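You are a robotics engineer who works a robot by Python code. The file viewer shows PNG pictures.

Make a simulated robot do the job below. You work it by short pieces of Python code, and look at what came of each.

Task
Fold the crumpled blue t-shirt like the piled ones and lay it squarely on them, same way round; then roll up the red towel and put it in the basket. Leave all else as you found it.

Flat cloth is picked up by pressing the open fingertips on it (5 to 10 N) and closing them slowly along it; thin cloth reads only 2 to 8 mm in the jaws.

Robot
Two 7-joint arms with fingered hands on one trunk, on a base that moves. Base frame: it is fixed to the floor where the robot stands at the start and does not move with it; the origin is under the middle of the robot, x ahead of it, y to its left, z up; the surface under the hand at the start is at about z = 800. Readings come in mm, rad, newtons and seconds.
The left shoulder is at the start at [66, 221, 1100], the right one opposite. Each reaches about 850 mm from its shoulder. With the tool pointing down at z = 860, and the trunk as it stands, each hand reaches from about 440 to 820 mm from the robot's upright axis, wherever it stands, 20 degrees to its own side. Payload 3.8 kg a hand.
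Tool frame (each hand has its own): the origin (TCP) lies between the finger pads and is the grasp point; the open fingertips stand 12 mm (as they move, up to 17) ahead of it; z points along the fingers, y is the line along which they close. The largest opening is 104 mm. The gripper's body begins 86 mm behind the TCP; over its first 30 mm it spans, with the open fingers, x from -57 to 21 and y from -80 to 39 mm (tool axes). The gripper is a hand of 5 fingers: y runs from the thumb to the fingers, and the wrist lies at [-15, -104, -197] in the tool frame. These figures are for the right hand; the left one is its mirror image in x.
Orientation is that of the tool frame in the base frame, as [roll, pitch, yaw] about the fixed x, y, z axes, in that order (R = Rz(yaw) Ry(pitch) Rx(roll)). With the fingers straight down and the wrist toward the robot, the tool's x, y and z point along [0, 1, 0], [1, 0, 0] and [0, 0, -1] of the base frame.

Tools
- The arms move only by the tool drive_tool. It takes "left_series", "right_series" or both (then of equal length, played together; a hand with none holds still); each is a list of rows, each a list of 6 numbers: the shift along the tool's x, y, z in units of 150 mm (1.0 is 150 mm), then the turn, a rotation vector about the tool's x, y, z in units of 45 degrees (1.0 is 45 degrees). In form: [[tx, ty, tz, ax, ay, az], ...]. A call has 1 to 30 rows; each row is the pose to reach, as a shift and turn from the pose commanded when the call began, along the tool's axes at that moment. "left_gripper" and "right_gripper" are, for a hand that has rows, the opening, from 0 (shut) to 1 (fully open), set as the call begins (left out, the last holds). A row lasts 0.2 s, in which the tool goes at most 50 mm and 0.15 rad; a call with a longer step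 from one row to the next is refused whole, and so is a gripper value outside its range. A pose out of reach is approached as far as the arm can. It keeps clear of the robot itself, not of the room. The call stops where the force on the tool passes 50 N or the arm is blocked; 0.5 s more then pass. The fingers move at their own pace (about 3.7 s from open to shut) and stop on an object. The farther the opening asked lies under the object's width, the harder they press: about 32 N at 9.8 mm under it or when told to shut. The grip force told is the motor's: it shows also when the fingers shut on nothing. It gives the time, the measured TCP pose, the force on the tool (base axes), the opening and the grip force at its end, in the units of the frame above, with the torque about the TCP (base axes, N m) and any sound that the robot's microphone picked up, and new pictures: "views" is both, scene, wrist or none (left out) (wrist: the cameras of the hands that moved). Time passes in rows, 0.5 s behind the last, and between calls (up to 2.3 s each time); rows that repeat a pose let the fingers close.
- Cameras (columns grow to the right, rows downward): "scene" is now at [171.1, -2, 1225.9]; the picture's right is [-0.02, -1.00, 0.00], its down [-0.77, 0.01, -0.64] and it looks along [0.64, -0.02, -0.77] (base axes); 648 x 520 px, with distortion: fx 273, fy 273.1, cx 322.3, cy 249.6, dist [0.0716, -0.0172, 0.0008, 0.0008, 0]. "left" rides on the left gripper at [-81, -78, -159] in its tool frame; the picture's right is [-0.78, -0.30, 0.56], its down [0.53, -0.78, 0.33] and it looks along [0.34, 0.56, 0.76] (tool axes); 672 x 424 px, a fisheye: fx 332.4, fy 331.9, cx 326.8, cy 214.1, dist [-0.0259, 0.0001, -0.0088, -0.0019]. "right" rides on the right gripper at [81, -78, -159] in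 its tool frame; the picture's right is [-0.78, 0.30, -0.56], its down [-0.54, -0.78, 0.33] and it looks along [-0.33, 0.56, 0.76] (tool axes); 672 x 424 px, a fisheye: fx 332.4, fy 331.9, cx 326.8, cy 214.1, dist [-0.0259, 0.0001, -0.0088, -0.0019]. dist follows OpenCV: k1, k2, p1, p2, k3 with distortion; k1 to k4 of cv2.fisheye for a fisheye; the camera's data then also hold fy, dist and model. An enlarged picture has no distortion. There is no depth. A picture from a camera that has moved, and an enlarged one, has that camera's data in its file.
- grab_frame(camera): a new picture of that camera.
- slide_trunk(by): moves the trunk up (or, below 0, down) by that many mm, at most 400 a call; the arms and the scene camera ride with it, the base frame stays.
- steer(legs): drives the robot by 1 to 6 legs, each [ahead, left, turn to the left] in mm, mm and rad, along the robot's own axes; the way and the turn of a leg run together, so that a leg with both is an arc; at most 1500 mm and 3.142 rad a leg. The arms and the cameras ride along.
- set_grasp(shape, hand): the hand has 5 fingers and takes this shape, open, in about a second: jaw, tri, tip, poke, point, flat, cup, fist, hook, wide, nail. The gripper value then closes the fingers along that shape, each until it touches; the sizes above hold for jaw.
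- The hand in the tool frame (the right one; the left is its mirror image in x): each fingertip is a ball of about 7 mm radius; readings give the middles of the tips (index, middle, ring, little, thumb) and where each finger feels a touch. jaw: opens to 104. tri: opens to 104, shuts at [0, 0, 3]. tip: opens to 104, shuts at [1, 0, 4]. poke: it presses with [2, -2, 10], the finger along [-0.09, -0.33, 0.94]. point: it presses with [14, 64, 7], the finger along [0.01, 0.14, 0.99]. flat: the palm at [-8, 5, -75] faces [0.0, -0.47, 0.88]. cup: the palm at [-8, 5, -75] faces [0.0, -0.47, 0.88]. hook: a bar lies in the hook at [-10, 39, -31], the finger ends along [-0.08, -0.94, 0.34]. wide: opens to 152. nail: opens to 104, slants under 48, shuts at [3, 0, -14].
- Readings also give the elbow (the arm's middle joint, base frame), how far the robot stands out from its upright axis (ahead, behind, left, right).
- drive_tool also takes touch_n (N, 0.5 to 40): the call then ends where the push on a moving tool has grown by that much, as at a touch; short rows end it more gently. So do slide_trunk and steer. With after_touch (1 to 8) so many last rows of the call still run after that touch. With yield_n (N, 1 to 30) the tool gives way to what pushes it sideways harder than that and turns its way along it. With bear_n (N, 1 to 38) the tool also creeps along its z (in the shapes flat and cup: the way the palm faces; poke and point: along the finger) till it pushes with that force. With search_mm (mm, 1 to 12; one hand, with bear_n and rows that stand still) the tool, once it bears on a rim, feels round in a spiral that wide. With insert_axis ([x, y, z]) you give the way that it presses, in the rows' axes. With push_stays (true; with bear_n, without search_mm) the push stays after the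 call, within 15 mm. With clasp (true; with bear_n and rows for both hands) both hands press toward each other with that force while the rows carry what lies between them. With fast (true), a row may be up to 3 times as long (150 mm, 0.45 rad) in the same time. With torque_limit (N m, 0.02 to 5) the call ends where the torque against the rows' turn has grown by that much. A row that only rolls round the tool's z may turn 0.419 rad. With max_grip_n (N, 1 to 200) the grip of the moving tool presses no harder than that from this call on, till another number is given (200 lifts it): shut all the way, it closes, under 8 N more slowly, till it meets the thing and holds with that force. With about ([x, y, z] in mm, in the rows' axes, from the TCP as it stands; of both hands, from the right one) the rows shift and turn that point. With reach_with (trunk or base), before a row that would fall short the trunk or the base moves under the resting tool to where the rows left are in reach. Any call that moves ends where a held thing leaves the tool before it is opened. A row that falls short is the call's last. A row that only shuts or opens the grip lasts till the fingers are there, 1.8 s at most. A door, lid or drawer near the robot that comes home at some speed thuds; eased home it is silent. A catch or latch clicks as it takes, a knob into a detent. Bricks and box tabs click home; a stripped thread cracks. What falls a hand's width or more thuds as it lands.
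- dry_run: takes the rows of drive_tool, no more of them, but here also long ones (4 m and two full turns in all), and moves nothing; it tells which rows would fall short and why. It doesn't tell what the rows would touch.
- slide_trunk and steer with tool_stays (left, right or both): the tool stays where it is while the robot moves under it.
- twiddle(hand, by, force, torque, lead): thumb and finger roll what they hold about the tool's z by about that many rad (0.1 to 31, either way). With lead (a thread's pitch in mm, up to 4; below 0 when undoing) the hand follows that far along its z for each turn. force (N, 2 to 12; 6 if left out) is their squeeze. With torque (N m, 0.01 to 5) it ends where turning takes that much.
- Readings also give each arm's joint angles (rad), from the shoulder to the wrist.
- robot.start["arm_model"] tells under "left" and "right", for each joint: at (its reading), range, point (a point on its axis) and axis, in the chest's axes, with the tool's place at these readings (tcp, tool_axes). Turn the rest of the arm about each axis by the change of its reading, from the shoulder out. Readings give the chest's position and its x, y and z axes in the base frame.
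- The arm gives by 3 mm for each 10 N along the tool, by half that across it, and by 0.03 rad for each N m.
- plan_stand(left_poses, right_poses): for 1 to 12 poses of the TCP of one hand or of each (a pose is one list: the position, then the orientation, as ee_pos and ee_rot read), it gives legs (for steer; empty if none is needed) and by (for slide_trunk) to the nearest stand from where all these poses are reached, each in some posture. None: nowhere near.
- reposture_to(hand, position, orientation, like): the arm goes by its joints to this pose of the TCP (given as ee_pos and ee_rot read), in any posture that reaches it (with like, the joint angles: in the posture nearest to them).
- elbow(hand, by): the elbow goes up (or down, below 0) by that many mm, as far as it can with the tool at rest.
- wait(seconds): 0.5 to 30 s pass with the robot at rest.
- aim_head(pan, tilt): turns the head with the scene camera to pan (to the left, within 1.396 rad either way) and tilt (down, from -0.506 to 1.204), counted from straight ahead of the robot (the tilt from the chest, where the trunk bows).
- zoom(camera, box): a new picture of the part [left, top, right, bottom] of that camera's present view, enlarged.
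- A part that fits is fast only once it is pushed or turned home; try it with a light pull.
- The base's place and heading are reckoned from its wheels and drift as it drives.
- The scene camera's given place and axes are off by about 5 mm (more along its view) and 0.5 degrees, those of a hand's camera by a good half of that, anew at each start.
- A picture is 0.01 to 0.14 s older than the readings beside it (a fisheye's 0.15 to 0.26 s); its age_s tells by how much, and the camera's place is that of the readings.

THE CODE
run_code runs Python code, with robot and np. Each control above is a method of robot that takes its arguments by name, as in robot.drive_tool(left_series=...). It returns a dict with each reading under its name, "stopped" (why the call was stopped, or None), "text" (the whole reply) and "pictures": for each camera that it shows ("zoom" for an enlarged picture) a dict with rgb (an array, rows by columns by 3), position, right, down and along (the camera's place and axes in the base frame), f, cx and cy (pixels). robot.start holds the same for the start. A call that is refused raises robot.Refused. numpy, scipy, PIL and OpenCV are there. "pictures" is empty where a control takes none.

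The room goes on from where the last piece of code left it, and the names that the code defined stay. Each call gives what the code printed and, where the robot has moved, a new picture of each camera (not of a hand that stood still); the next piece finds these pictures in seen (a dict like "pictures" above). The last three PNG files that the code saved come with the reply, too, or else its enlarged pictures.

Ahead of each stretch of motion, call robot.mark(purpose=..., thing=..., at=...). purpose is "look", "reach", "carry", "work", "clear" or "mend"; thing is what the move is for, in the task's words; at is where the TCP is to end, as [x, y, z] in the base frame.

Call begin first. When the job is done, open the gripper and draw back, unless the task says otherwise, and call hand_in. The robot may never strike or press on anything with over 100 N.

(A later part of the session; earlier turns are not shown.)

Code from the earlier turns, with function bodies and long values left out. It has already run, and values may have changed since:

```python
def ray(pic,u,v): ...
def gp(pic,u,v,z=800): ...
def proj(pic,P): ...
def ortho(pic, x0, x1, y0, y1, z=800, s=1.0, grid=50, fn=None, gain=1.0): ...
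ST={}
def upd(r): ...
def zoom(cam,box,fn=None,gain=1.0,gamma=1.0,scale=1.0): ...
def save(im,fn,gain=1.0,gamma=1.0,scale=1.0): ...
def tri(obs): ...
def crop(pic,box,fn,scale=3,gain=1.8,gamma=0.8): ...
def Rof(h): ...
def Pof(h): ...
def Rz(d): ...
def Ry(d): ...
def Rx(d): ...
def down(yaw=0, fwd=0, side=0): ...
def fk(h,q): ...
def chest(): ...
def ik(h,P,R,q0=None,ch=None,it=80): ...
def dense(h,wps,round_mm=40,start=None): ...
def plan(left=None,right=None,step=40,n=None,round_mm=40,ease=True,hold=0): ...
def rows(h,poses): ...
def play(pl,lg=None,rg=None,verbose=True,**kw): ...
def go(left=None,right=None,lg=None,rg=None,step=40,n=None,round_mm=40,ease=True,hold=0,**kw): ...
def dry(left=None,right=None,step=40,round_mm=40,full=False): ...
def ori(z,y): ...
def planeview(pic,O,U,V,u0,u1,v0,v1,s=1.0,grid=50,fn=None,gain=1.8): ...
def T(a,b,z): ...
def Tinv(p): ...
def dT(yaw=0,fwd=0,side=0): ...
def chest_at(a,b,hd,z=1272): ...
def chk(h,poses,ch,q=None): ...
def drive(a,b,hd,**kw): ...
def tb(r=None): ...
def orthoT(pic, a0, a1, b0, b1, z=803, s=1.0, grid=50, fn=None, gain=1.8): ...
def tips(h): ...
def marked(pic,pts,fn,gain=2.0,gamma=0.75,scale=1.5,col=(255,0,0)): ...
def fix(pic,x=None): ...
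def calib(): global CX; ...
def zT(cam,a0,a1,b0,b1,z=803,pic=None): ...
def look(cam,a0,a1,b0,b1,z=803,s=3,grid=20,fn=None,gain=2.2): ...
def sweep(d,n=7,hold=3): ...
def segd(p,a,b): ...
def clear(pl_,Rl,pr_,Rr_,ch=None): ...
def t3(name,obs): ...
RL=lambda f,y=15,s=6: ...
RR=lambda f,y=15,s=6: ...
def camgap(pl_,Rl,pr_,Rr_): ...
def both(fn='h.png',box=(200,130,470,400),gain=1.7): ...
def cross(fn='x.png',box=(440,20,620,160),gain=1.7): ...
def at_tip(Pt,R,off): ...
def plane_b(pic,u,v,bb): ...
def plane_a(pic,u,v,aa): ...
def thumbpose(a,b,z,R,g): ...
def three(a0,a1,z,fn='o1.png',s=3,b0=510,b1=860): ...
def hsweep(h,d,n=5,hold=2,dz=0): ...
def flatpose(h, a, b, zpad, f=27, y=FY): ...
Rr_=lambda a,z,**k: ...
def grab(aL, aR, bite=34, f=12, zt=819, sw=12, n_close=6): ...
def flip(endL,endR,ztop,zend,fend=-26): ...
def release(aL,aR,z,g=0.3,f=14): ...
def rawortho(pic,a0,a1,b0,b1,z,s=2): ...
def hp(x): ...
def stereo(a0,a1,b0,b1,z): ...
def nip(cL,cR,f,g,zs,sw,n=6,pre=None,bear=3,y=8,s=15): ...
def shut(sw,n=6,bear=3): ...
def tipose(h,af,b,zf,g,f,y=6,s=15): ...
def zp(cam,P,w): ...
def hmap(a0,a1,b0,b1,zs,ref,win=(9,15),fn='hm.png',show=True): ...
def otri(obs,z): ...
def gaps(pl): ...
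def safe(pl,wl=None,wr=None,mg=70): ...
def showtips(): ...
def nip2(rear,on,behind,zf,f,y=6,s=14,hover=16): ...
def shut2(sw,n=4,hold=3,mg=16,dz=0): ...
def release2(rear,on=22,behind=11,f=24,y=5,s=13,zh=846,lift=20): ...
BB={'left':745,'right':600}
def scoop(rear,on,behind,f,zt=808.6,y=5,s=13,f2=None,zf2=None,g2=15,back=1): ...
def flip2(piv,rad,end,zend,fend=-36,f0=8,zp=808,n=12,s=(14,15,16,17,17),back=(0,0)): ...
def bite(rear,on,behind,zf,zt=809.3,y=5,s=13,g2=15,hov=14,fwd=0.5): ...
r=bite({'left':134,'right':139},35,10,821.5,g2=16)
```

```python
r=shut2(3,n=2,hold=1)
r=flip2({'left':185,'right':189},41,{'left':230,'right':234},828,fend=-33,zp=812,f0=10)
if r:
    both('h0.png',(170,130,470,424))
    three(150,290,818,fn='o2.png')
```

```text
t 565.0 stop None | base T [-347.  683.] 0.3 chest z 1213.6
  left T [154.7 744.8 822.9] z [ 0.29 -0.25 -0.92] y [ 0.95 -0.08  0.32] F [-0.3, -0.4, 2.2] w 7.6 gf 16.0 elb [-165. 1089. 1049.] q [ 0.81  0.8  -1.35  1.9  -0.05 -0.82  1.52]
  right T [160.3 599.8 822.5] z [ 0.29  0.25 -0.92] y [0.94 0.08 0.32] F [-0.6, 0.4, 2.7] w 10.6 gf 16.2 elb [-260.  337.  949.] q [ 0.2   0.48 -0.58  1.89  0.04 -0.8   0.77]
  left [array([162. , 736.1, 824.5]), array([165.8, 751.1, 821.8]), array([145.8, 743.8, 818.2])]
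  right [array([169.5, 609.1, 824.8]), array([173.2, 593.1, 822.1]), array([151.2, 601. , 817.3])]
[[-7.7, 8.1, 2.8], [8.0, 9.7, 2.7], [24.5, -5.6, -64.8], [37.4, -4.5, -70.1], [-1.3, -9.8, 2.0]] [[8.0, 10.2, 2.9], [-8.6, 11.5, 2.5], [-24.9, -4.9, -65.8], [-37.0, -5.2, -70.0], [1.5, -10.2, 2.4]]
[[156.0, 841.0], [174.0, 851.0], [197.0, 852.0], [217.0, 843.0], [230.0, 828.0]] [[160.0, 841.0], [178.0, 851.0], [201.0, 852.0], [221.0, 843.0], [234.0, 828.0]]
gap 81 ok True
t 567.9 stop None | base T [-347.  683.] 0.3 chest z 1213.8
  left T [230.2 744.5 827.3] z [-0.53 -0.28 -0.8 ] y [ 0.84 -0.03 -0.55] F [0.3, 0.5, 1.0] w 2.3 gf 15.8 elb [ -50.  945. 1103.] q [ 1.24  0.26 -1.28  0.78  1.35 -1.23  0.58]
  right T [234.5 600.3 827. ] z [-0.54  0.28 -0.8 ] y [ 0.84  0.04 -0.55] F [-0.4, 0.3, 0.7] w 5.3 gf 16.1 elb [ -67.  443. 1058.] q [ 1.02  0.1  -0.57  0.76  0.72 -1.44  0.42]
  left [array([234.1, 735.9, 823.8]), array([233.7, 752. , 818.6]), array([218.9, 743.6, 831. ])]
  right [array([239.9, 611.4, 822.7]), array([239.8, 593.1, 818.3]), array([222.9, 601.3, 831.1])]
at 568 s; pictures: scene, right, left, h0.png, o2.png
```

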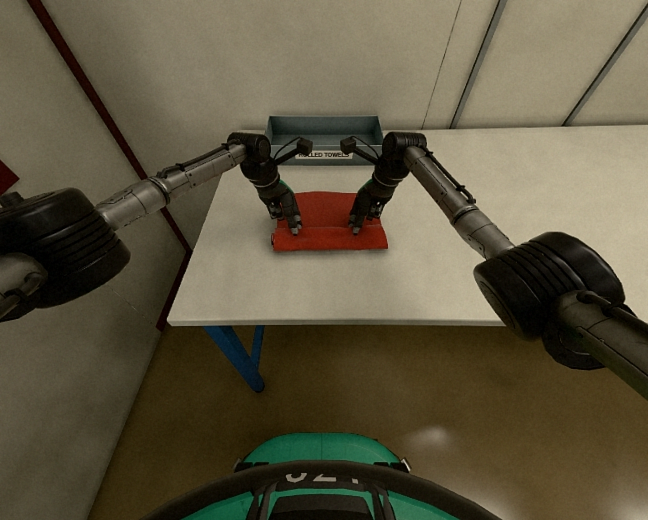

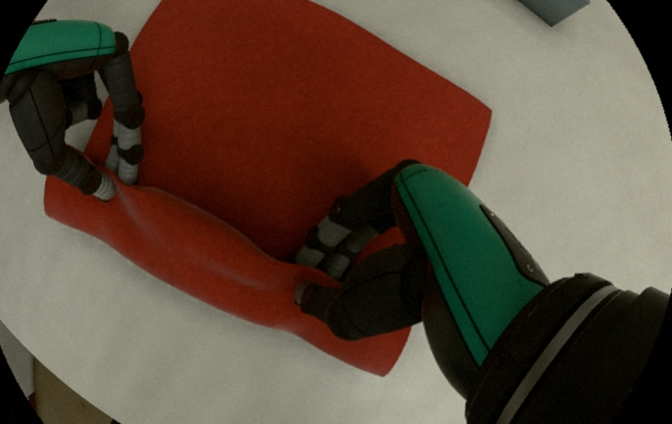

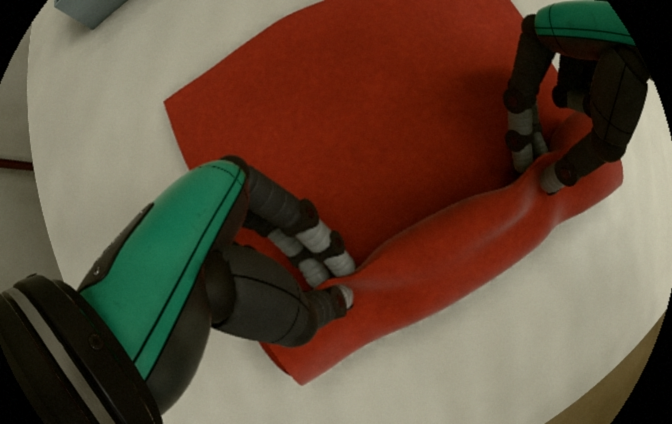

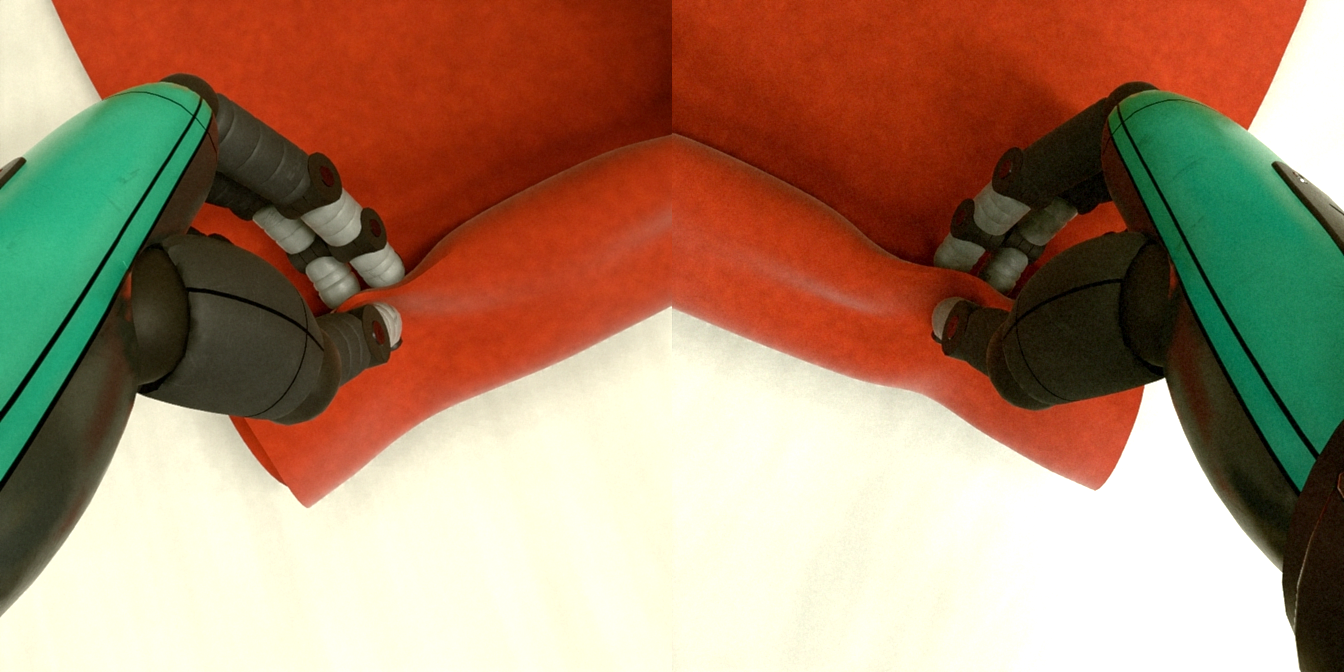

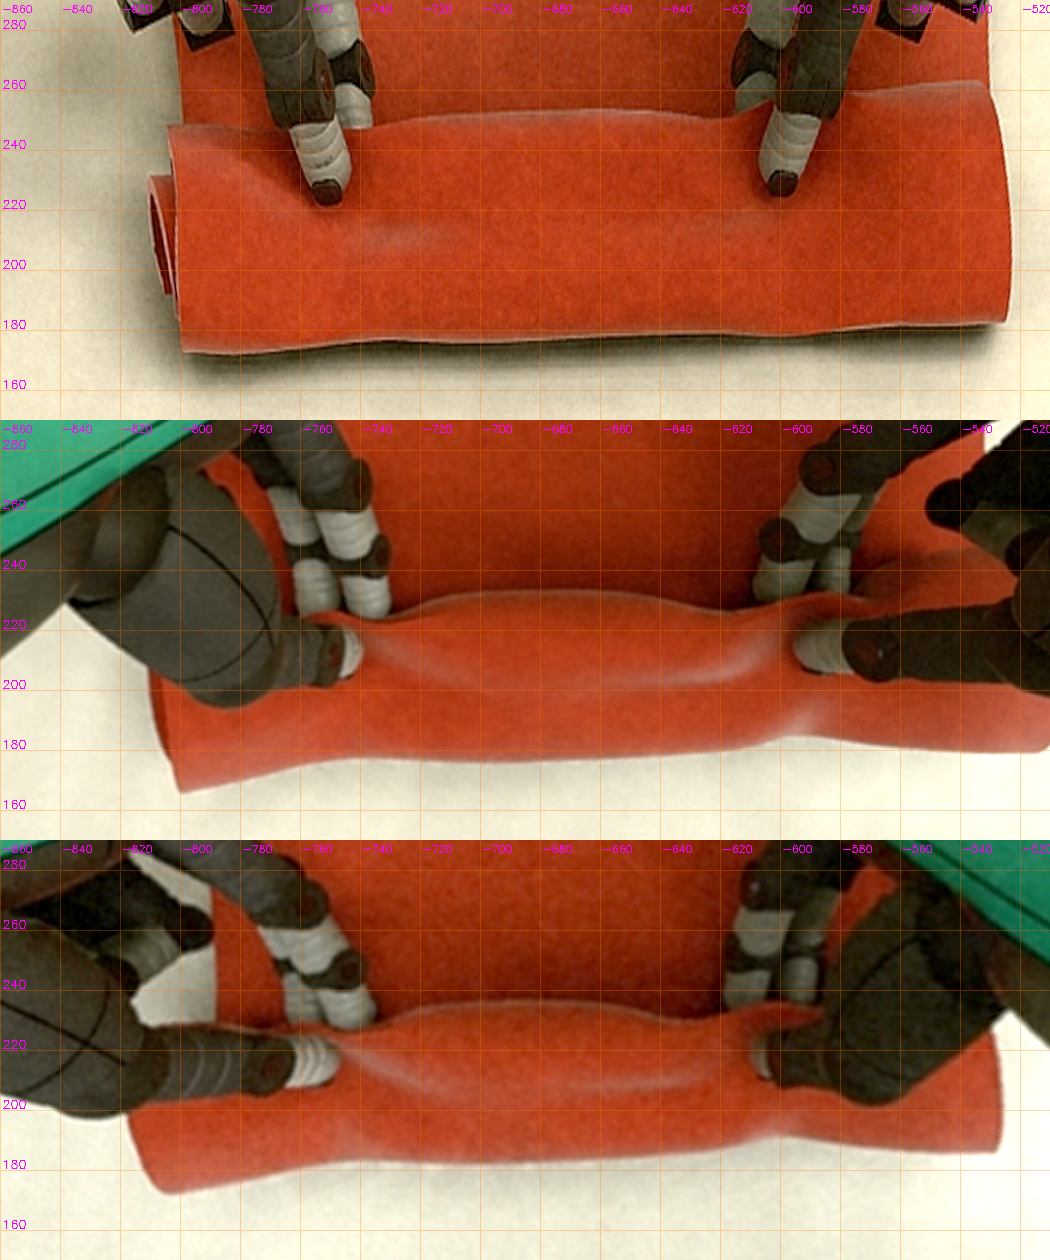

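```python
r=release2({'left':180,'right':186},on=36,behind=12,f=20,zh=856,lift=26)
if r:
    robot.mark(purpose='reach',thing='red towel',at=Pof('right').tolist())
    r=drive(-217,682,0,tool_stays='both'); showtips()
    three(140,290,818,fn='o2.png')
```

```text
gap 82 ok True
t 572.3 stop None | base T [-347.  683.] 0.3 chest z 1213.3
  left T [191.3 745.5 853.3] z [ 0.32 -0.25 -0.92] y [ 0.94 -0.08  0.35] F [0.0, 0.2, 0.4] w 33.8 gf 0.1 elb [-147. 1084. 1063.] q [ 0.92  0.78 -1.35  1.85  0.04 -0.81  1.48]
  right T [197.  599.5 854.2] z [ 0.32  0.26 -0.91] y [0.93 0.08 0.35] F [0.0, 0.0, -0.4] w 32.3 gf 0.1 elb [-229.  338.  956.] q [ 0.32  0.47 -0.58  1.85  0.11 -0.82  0.74]
  left [array([212.8, 733.6, 860.3]), array([216.3, 751.4, 856. ]), array([170.2, 747.2, 842.2])]
  right [array([219.7, 611.7, 861. ]), array([221.8, 594.1, 857.2]), array([174.7, 597.5, 842.6])]
t 575.9 stop None | base T [-218.  678.] 0.1 chest z 1213.4
  left T [190.9 746.3 853. ] z [ 0.32 -0.25 -0.92] y [ 0.94 -0.08  0.34] F [0.0, 0.4, 0.3] w 33.8 gf 0.1 elb [ -72. 1122. 1062.] q [ 0.72  0.97 -1.41  2.26 -0.22 -1.02  1.63]
  right T [197.3 601.3 853. ] z [ 0.31  0.25 -0.92] y [0.93 0.09 0.35] F [0.0, 0.0, -0.5] w 32.3 gf 0.1 elb [-201.  308.  958.] q [-0.08  0.59 -0.55  2.25 -0.13 -0.87  0.87]
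  left [array([212.5, 734.4, 859.9]), array([216. , 752.1, 855.7]), array([169.8, 748. , 841.9])]
  right [array([220. , 613.6, 859.7]), array([222.1, 596. , 856. ]), array([175. , 599.1, 841.5])]
at 576 s; pictures: scene, right, left, o2.png
```

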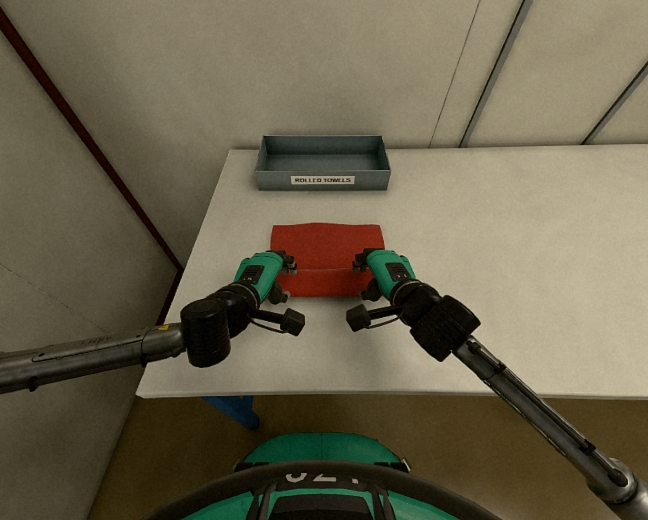

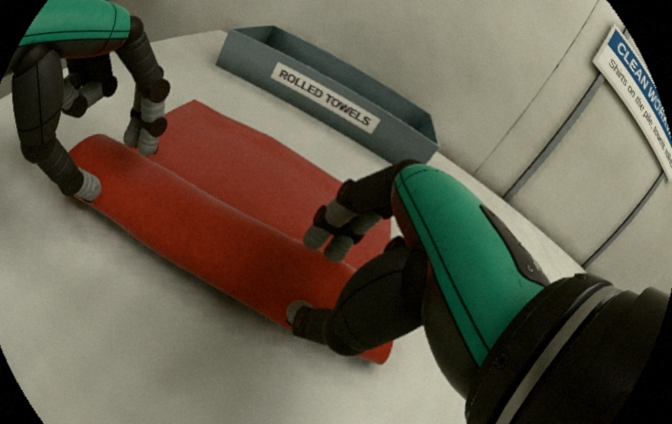

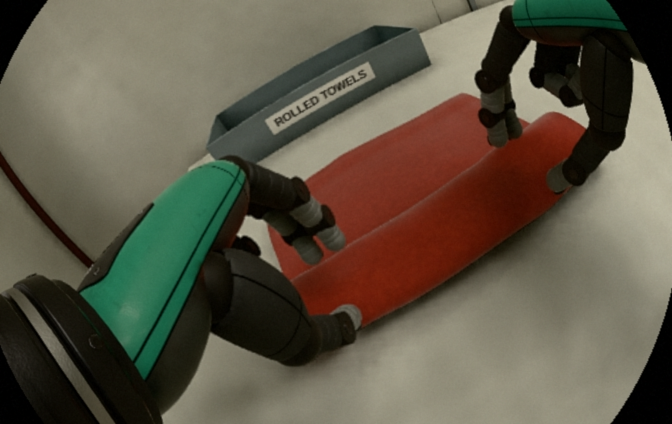

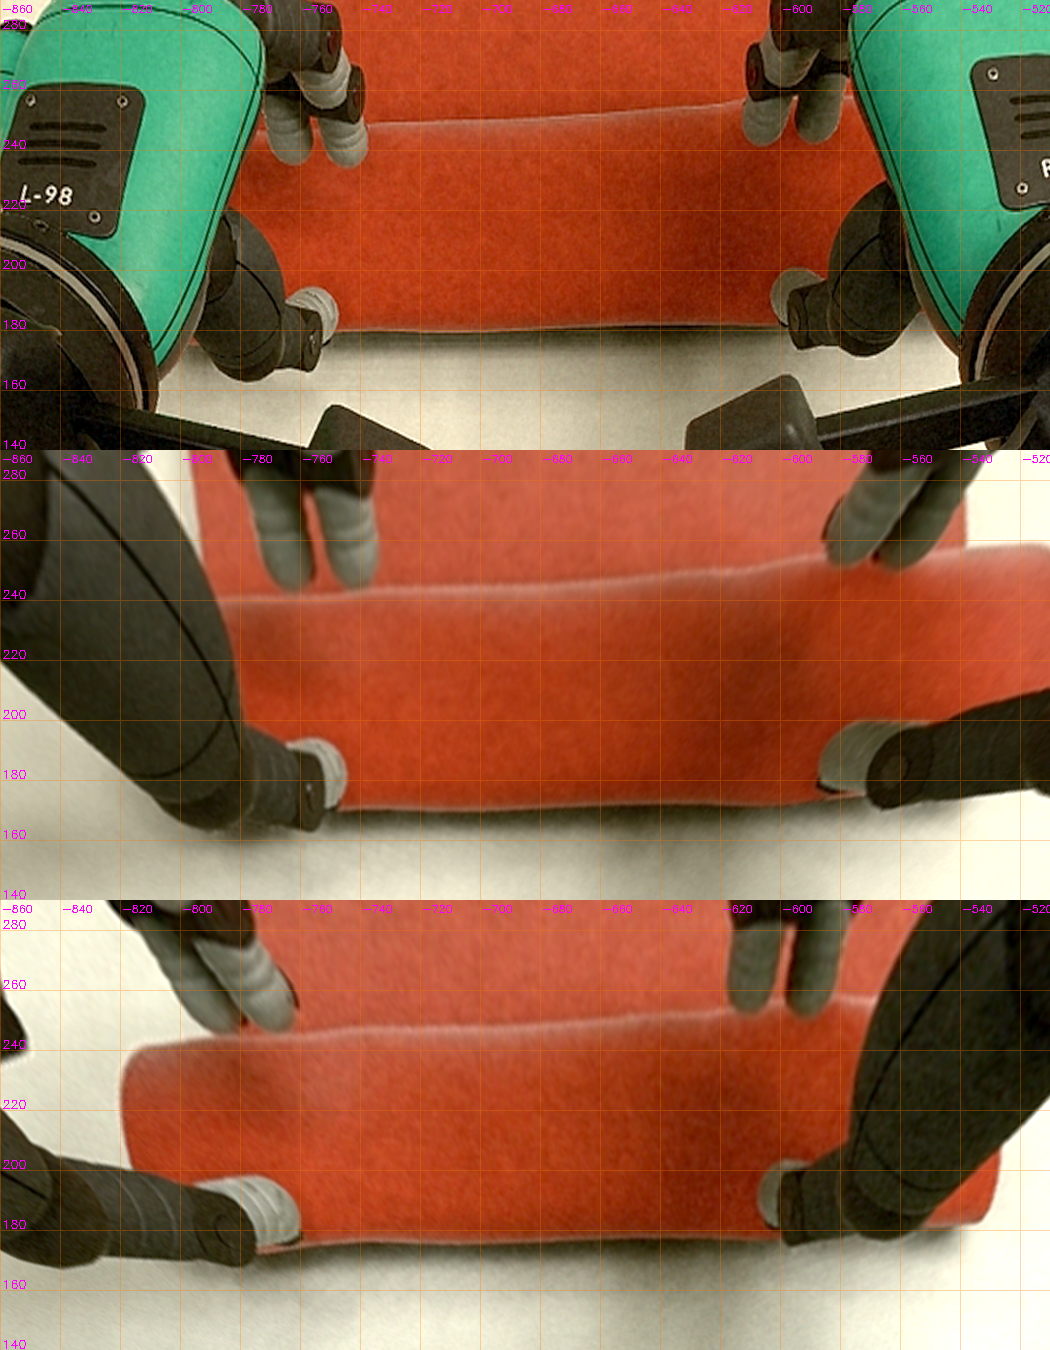

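```python
r=bite({'left':179,'right':186},37,10,824,g2=17)
both('h0.png',(230,170,450,390)); cross('x.png',(440,70,600,230))
```

```text
g 34.4 f 20.7
gap 81 ok True
t 577.3 stop None | base T [-218.  678.] 0.1 chest z 1213.4
  left T [189.2 745.  821.7] z [ 0.32 -0.25 -0.91] y [ 0.93 -0.08  0.35] F [-0.4, 0.6, 1.6] w 35.7 gf 0.2 elb [ -78. 1117. 1049.] q [ 0.66  0.94 -1.42  2.18 -0.33 -0.97  1.69]
  right T [196.4 600.1 821.8] z [ 0.32  0.25 -0.91] y [0.93 0.09 0.36] F [-0.1, 0.0, 1.0] w 33.8 gf 0.0 elb [-212.  313.  955.] q [-0.12  0.56 -0.55  2.17 -0.2  -0.77  0.9 ]
  left [array([210.6, 733.6, 828.7]), array([215.4, 750.6, 824.6]), array([167.1, 747.1, 810.4])]
  right [array([218.2, 612.2, 828.6]), array([221.2, 594.8, 825.1]), array([174.2, 597.9, 810. ])]
t 578.6 stop None | base T [-218.  678.] 0.1 chest z 1213.4
  left T [199.7 744.5 824.1] z [ 0.32 -0.25 -0.91] y [ 0.93 -0.08  0.35] F [0.4, -0.6, 1.8] w 18.6 gf 12.5 elb [ -73. 1115. 1049.] q [ 0.68  0.93 -1.41  2.16 -0.3  -0.96  1.67]
  right T [206.9 600.  825.1] z [ 0.33  0.26 -0.91] y [0.93 0.08 0.36] F [-1.0, 0.8, 2.5] w 14.1 gf 5.4 elb [-205.  316.  953.] q [-0.09  0.55 -0.55  2.15 -0.18 -0.77  0.89]
  left [array([207.1, 736.1, 826.9]), array([212.2, 752.4, 825.3]), array([193.6, 744.5, 822.1])]
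  right [array([216.4, 609.1, 827.6]), array([222. , 593.7, 824.9]), array([198.7, 600.7, 821.6])]
at 579 s; pictures: scene, right, left, h0.png, x.png
```

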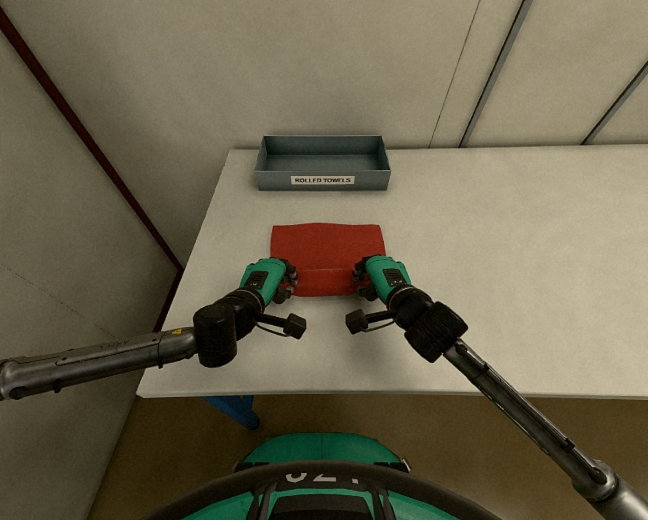

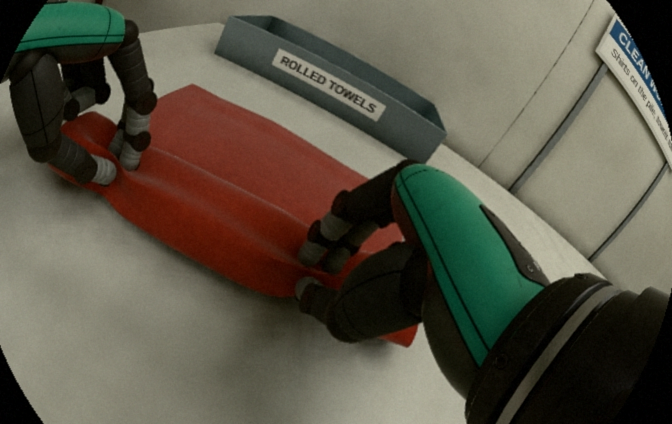

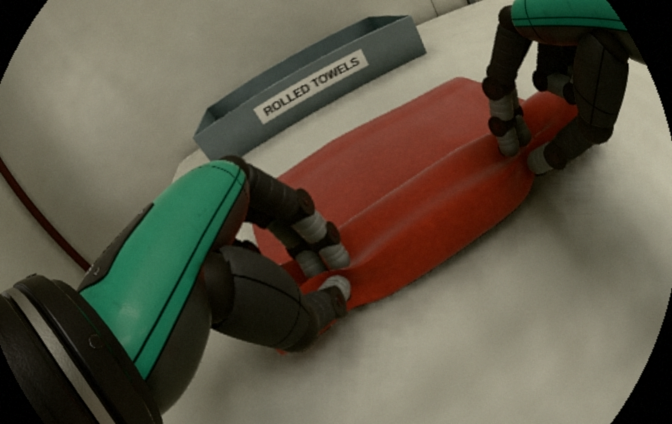

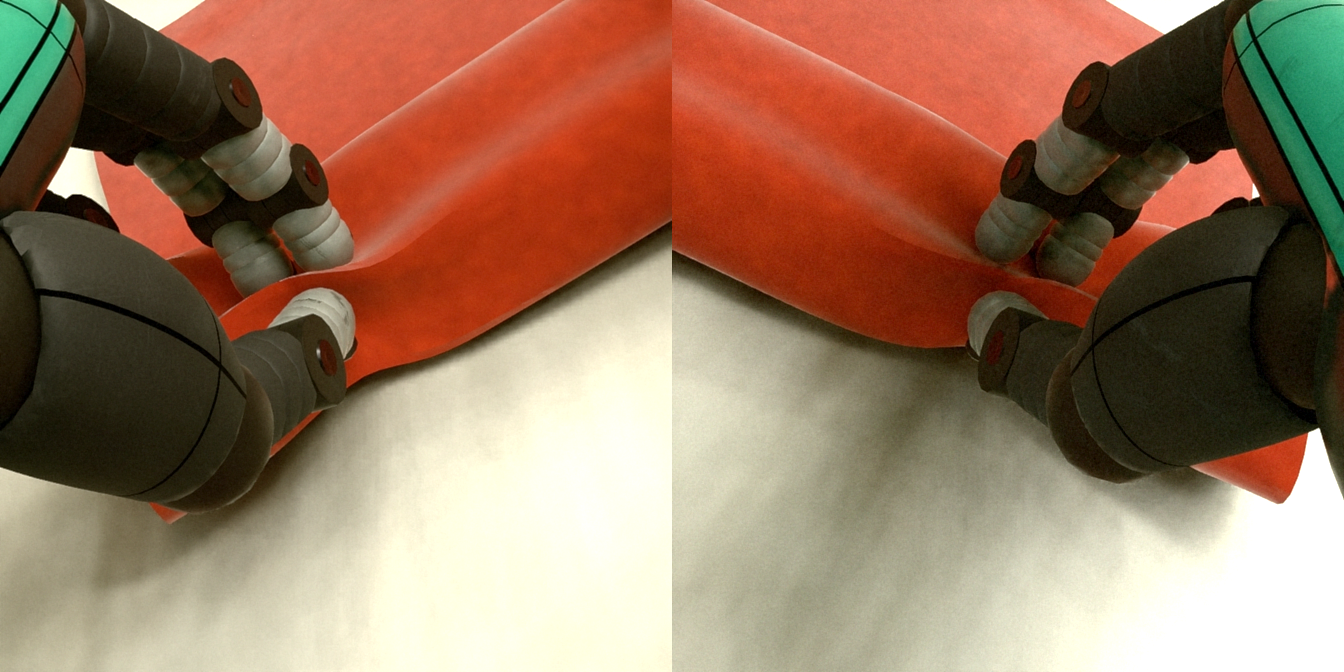

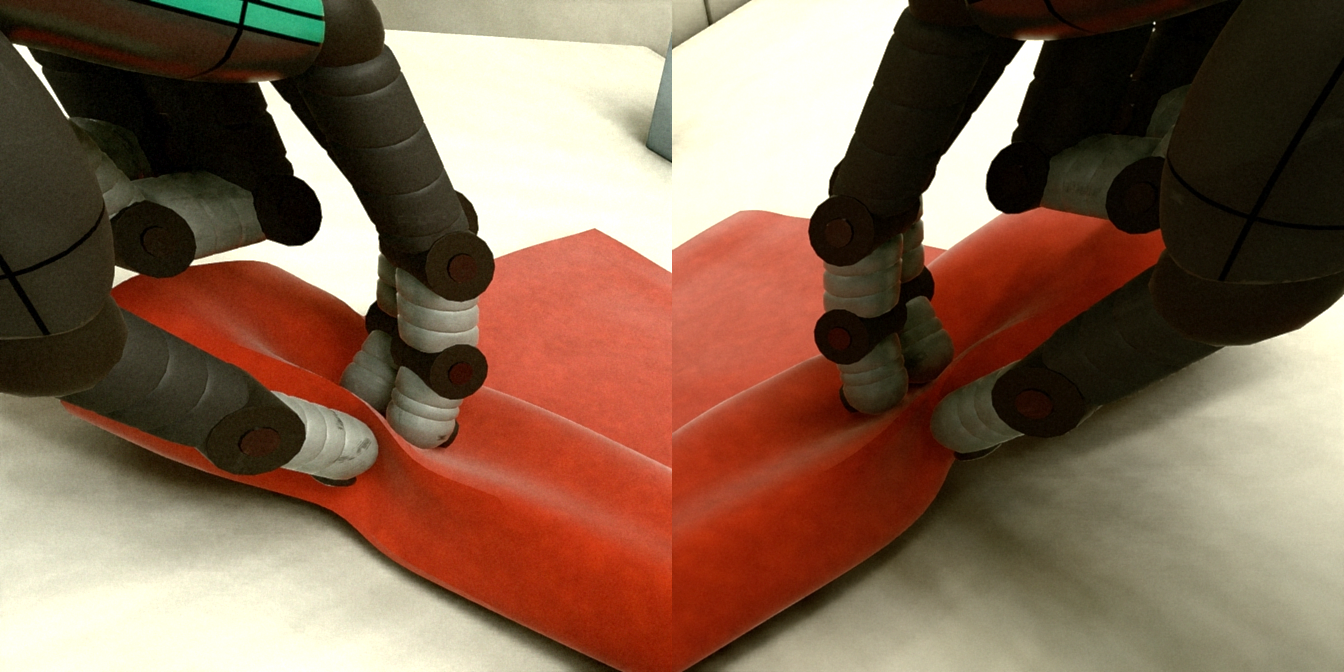

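```python
r=shut2(3,n=3,hold=1,dz=-2,mg=13)
both('h0.png',(230,170,450,390)); cross('x.png',(440,70,600,230))
```

```text
t 580.0 stop None | base T [-218.  678.] 0.1 chest z 1213.5
  left T [201.9 744.5 823.1] z [ 0.32 -0.25 -0.91] y [ 0.93 -0.08  0.35] F [-1.1, 0.5, 4.5] w 8.4 gf 12.7 elb [ -73. 1114. 1049.] q [ 0.68  0.92 -1.41  2.15 -0.3  -0.95  1.67]
  right T [208.6 600.8 823.2] z [ 0.33  0.26 -0.91] y [0.93 0.08 0.36] F [-1.3, 0.8, 4.2] w 10.6 gf 13.3 elb [-204.  318.  952.] q [-0.08  0.55 -0.55  2.14 -0.18 -0.77  0.89]
  left [array([208.6, 734.6, 824.9]), array([211.7, 751.1, 822.6]), array([194.2, 742.4, 820. ])]
  right [array([217.4, 610.2, 825.2]), array([222.5, 593.9, 822.1]), array([199.6, 601.8, 817.7])]
[[-8.8, 7.7, 3.0], [8.1, 8.4, 2.0], [25.1, -4.1, -65.4], [37.0, -4.6, -69.4], [-2.7, -8.1, 0.9]] [[8.0, 9.6, 3.5], [-9.2, 12.0, 3.8], [-25.3, -5.5, -64.7], [-37.2, -5.8, -69.5], [1.2, -10.3, 2.3]]
at 580 s; pictures: scene, left, h0.png, x.png
```

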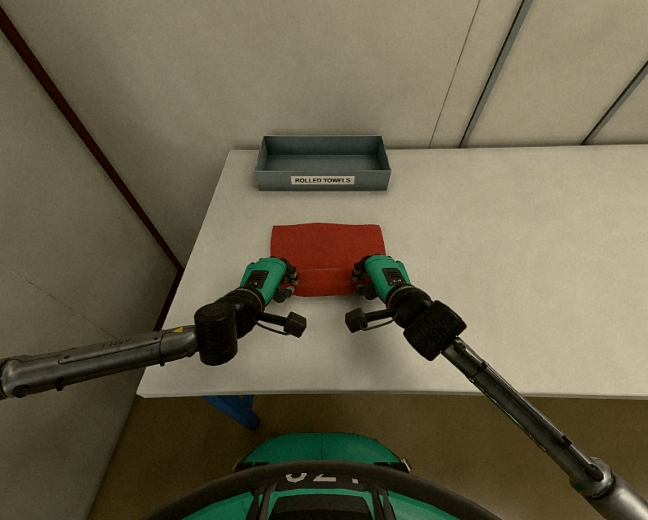

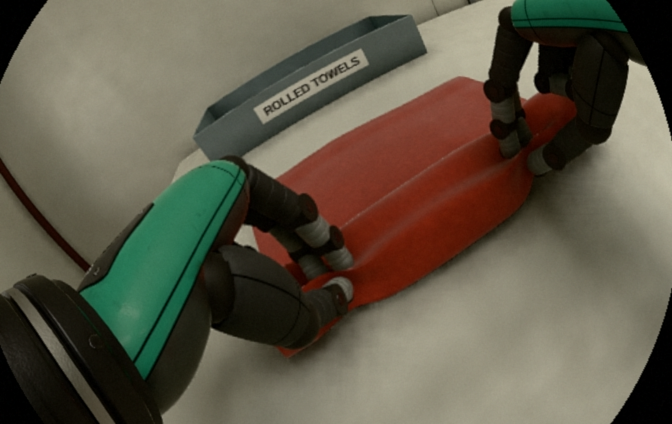

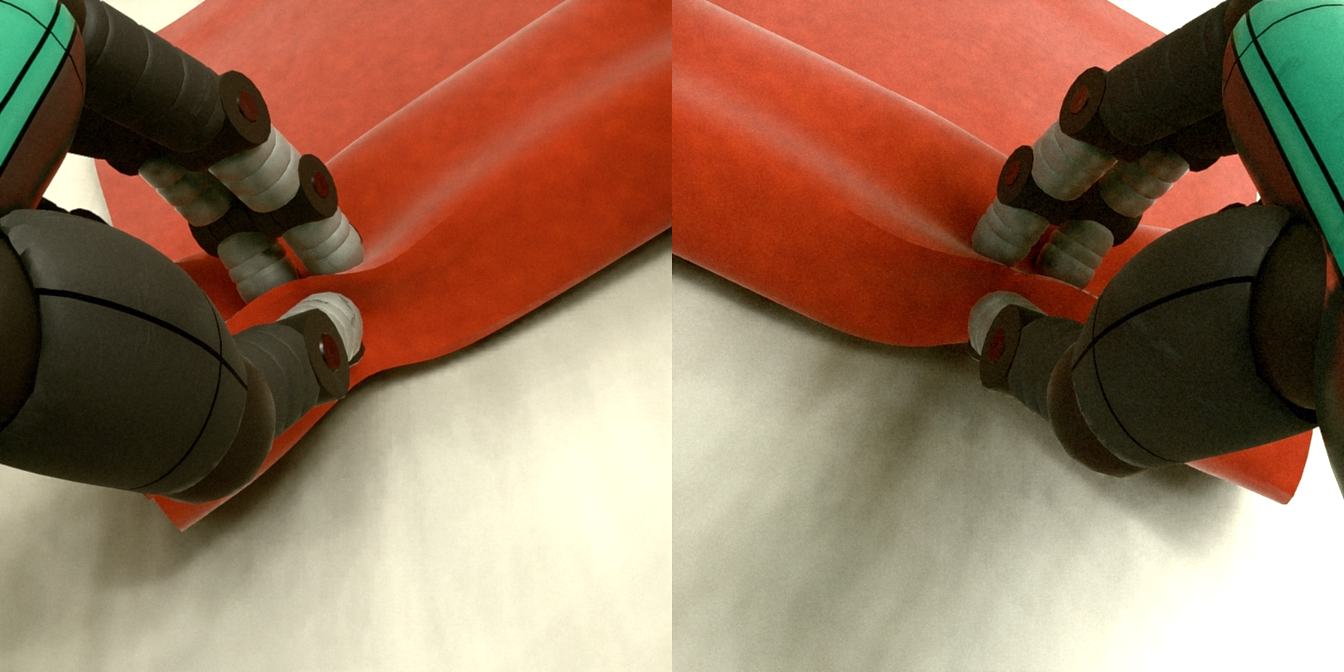

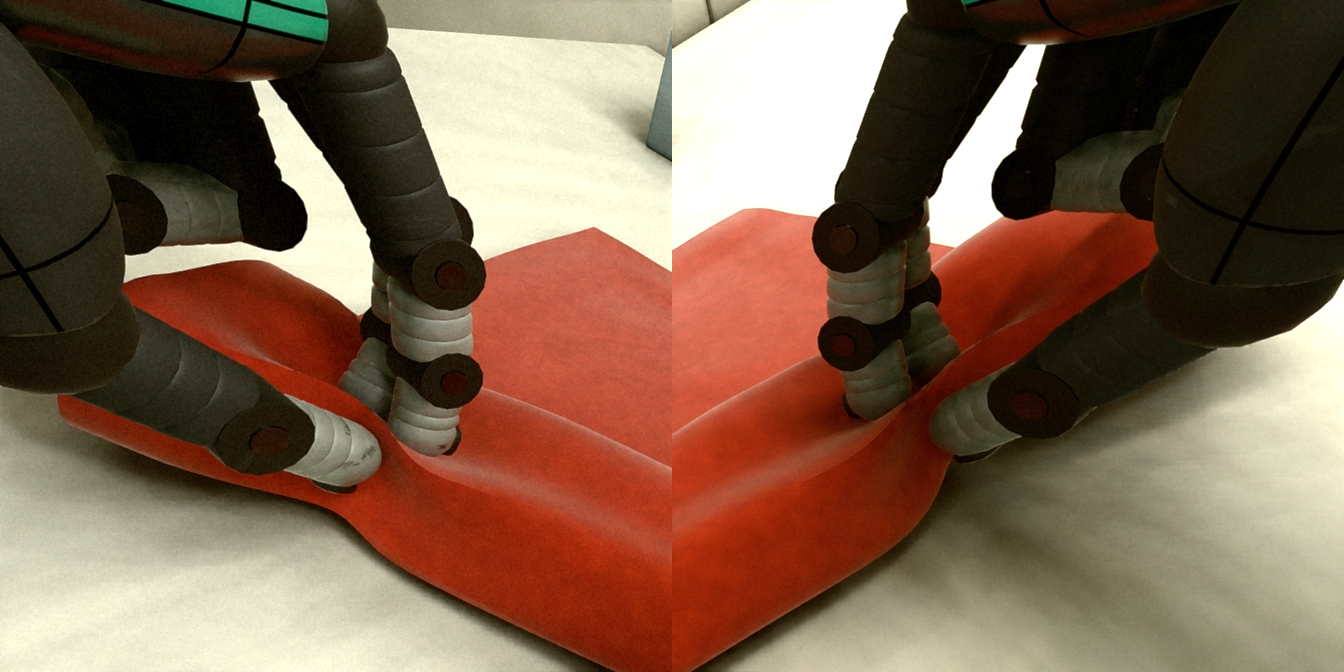

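```python
r=flip2({'left':234,'right':243},39,{'left':282,'right':289},829,fend=-36,zp=814,f0=10)
if r:
    print(ST['stopped']); both('h0.png',(170,130,470,424))
    three(200,340,820,fn='o2.png')
```

```text
[[206.0, 842.0], [224.0, 851.0], [248.0, 852.0], [269.0, 844.0], [282.0, 829.0]] [[215.0, 842.0], [233.0, 851.0], [256.0, 852.0], [276.0, 844.0], [289.0, 829.0]]
gap 79 ok True
t 582.9 stop None | base T [-218.  678.] 0.1 chest z 1213.1
  left T [283.1 744.9 828. ] z [-0.57 -0.27 -0.77] y [ 0.81 -0.03 -0.59] F [0.9, 0.3, 0.5] w 5.7 gf 13.2 elb [  50. 1015. 1085.] q [ 1.14  0.5  -1.28  1.28  1.3  -1.29  0.85]
  right T [290.4 600.5 827.1] z [-0.58  0.27 -0.77] y [ 0.8   0.03 -0.59] F [-0.6, 0.5, 1.1] w 9.1 gf 13.2 elb [  14.  408. 1003.] q [ 0.76  0.22 -0.54  1.24  0.7  -1.64  0.59]
  left [array([287.4, 734.8, 824.2]), array([286.2, 753. , 820.2]), array([274.2, 744.2, 832.3])]
  right [array([296.6, 609.2, 821.5]), array([295.2, 592.3, 817.4]), array([281. , 601.6, 831.3])]
None
at 583 s; pictures: scene, right, left, h0.png, o2.png
```

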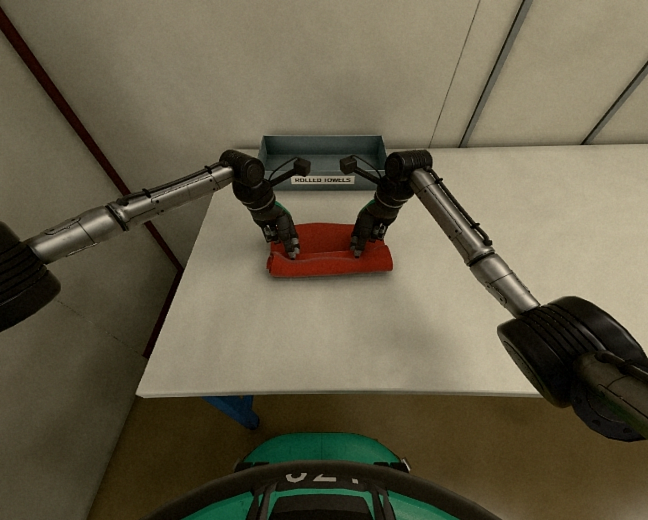

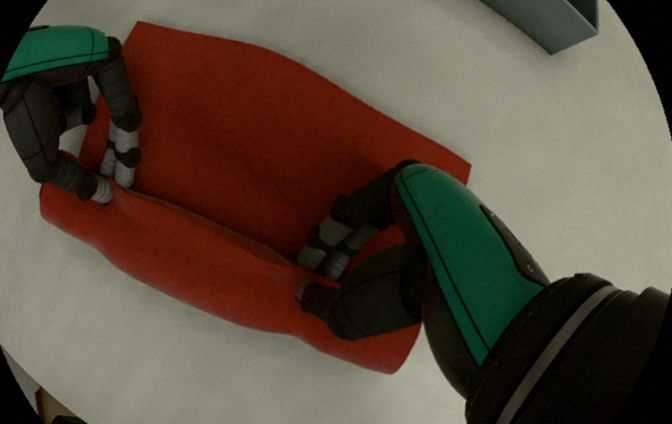

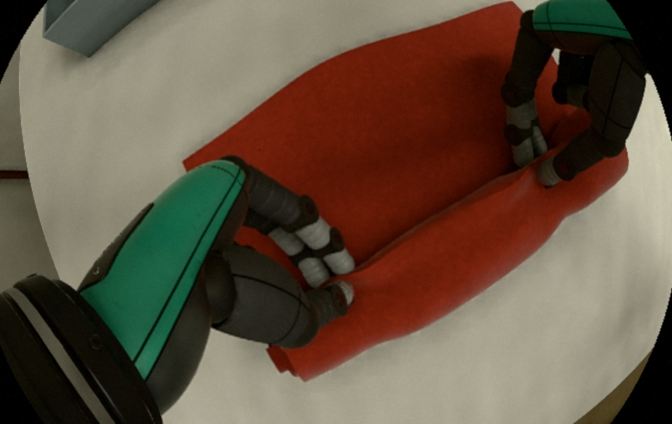

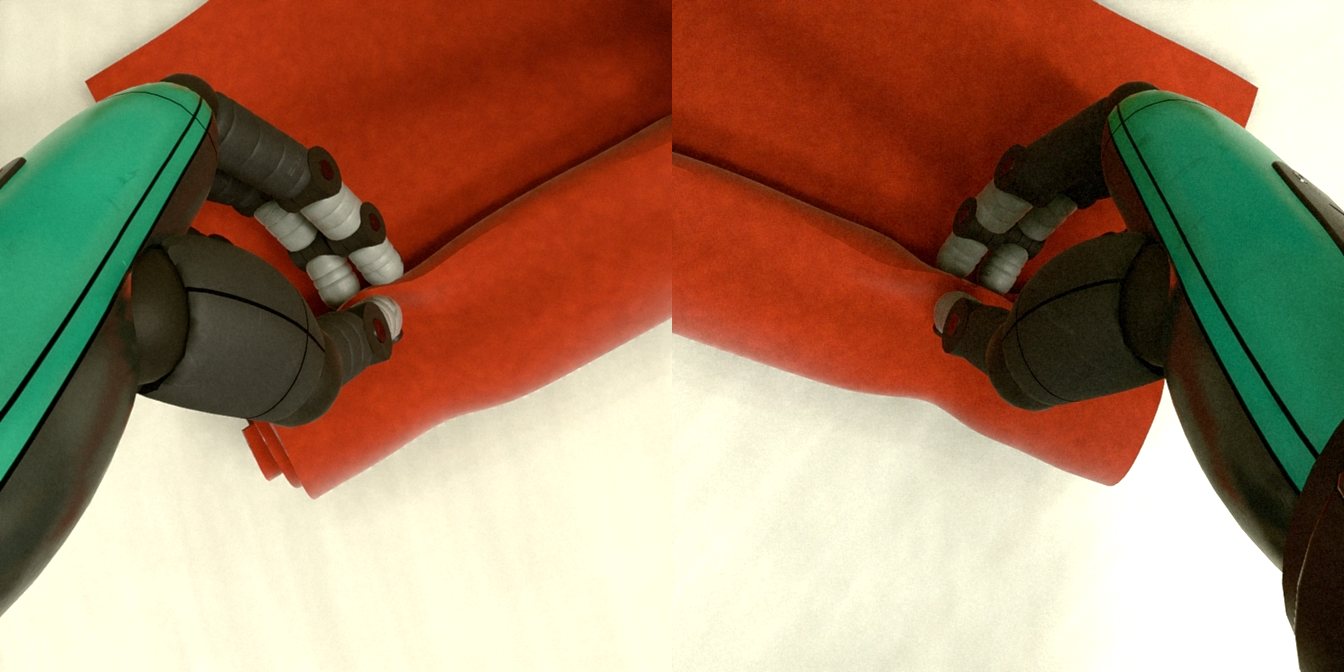

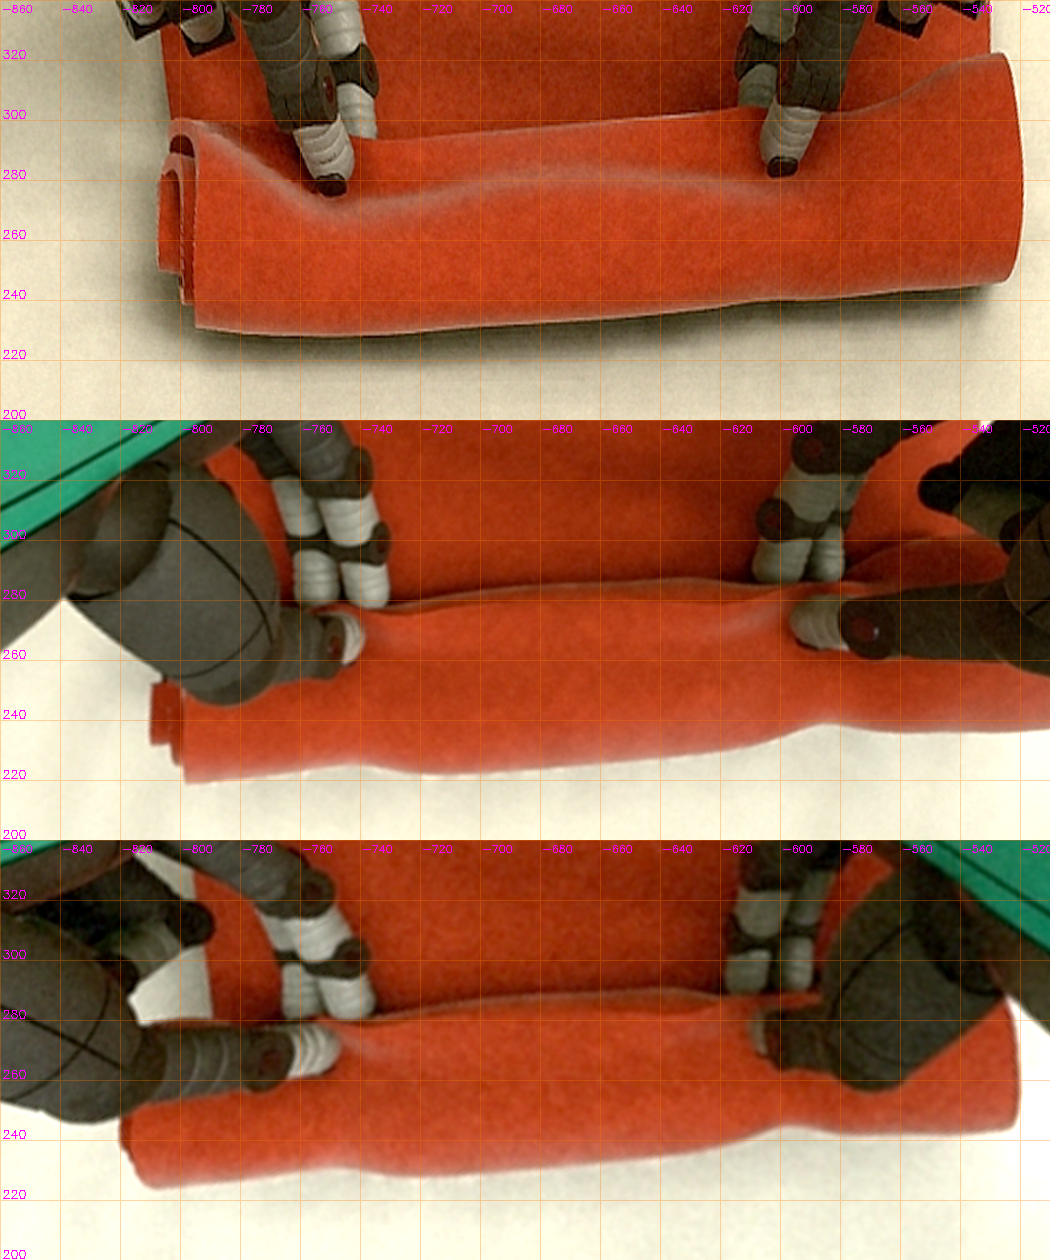

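```python
r=release2({'left':225,'right':240},on=40,behind=12,f=21,zh=862,lift=29)
if r: three(190,340,820,fn='o2.png')
```

```text
gap 80 ok True
t 587.3 stop None | base T [-218.  678.] 0.1 chest z 1213.2
  left T [238.  745.2 858.1] z [ 0.33 -0.26 -0.91] y [ 0.93 -0.08  0.36] F [-0.3, 0.0, 0.3] w 36.9 gf 0.0 elb [ -53. 1114. 1064.] q [ 0.8   0.92 -1.39  2.14 -0.14 -0.94  1.6 ]
  right T [252.6 600.2 858. ] z [ 0.33  0.25 -0.91] y [0.93 0.08 0.36] F [-0.3, 0.1, -0.7] w 36.5 gf 0.1 elb [-160.  322.  951.] q [ 0.09  0.53 -0.55  2.1  -0.04 -0.86  0.81]
  left [array([260.7, 734.1, 865.7]), array([264.2, 751.4, 861.5]), array([213.7, 747.1, 845.5])]
  right [array([276.9, 611.8, 865.3]), array([279.6, 594.6, 862.5]), array([228.3, 597.9, 845.4])]
at 587 s; pictures: scene, right, left, o2.png
```

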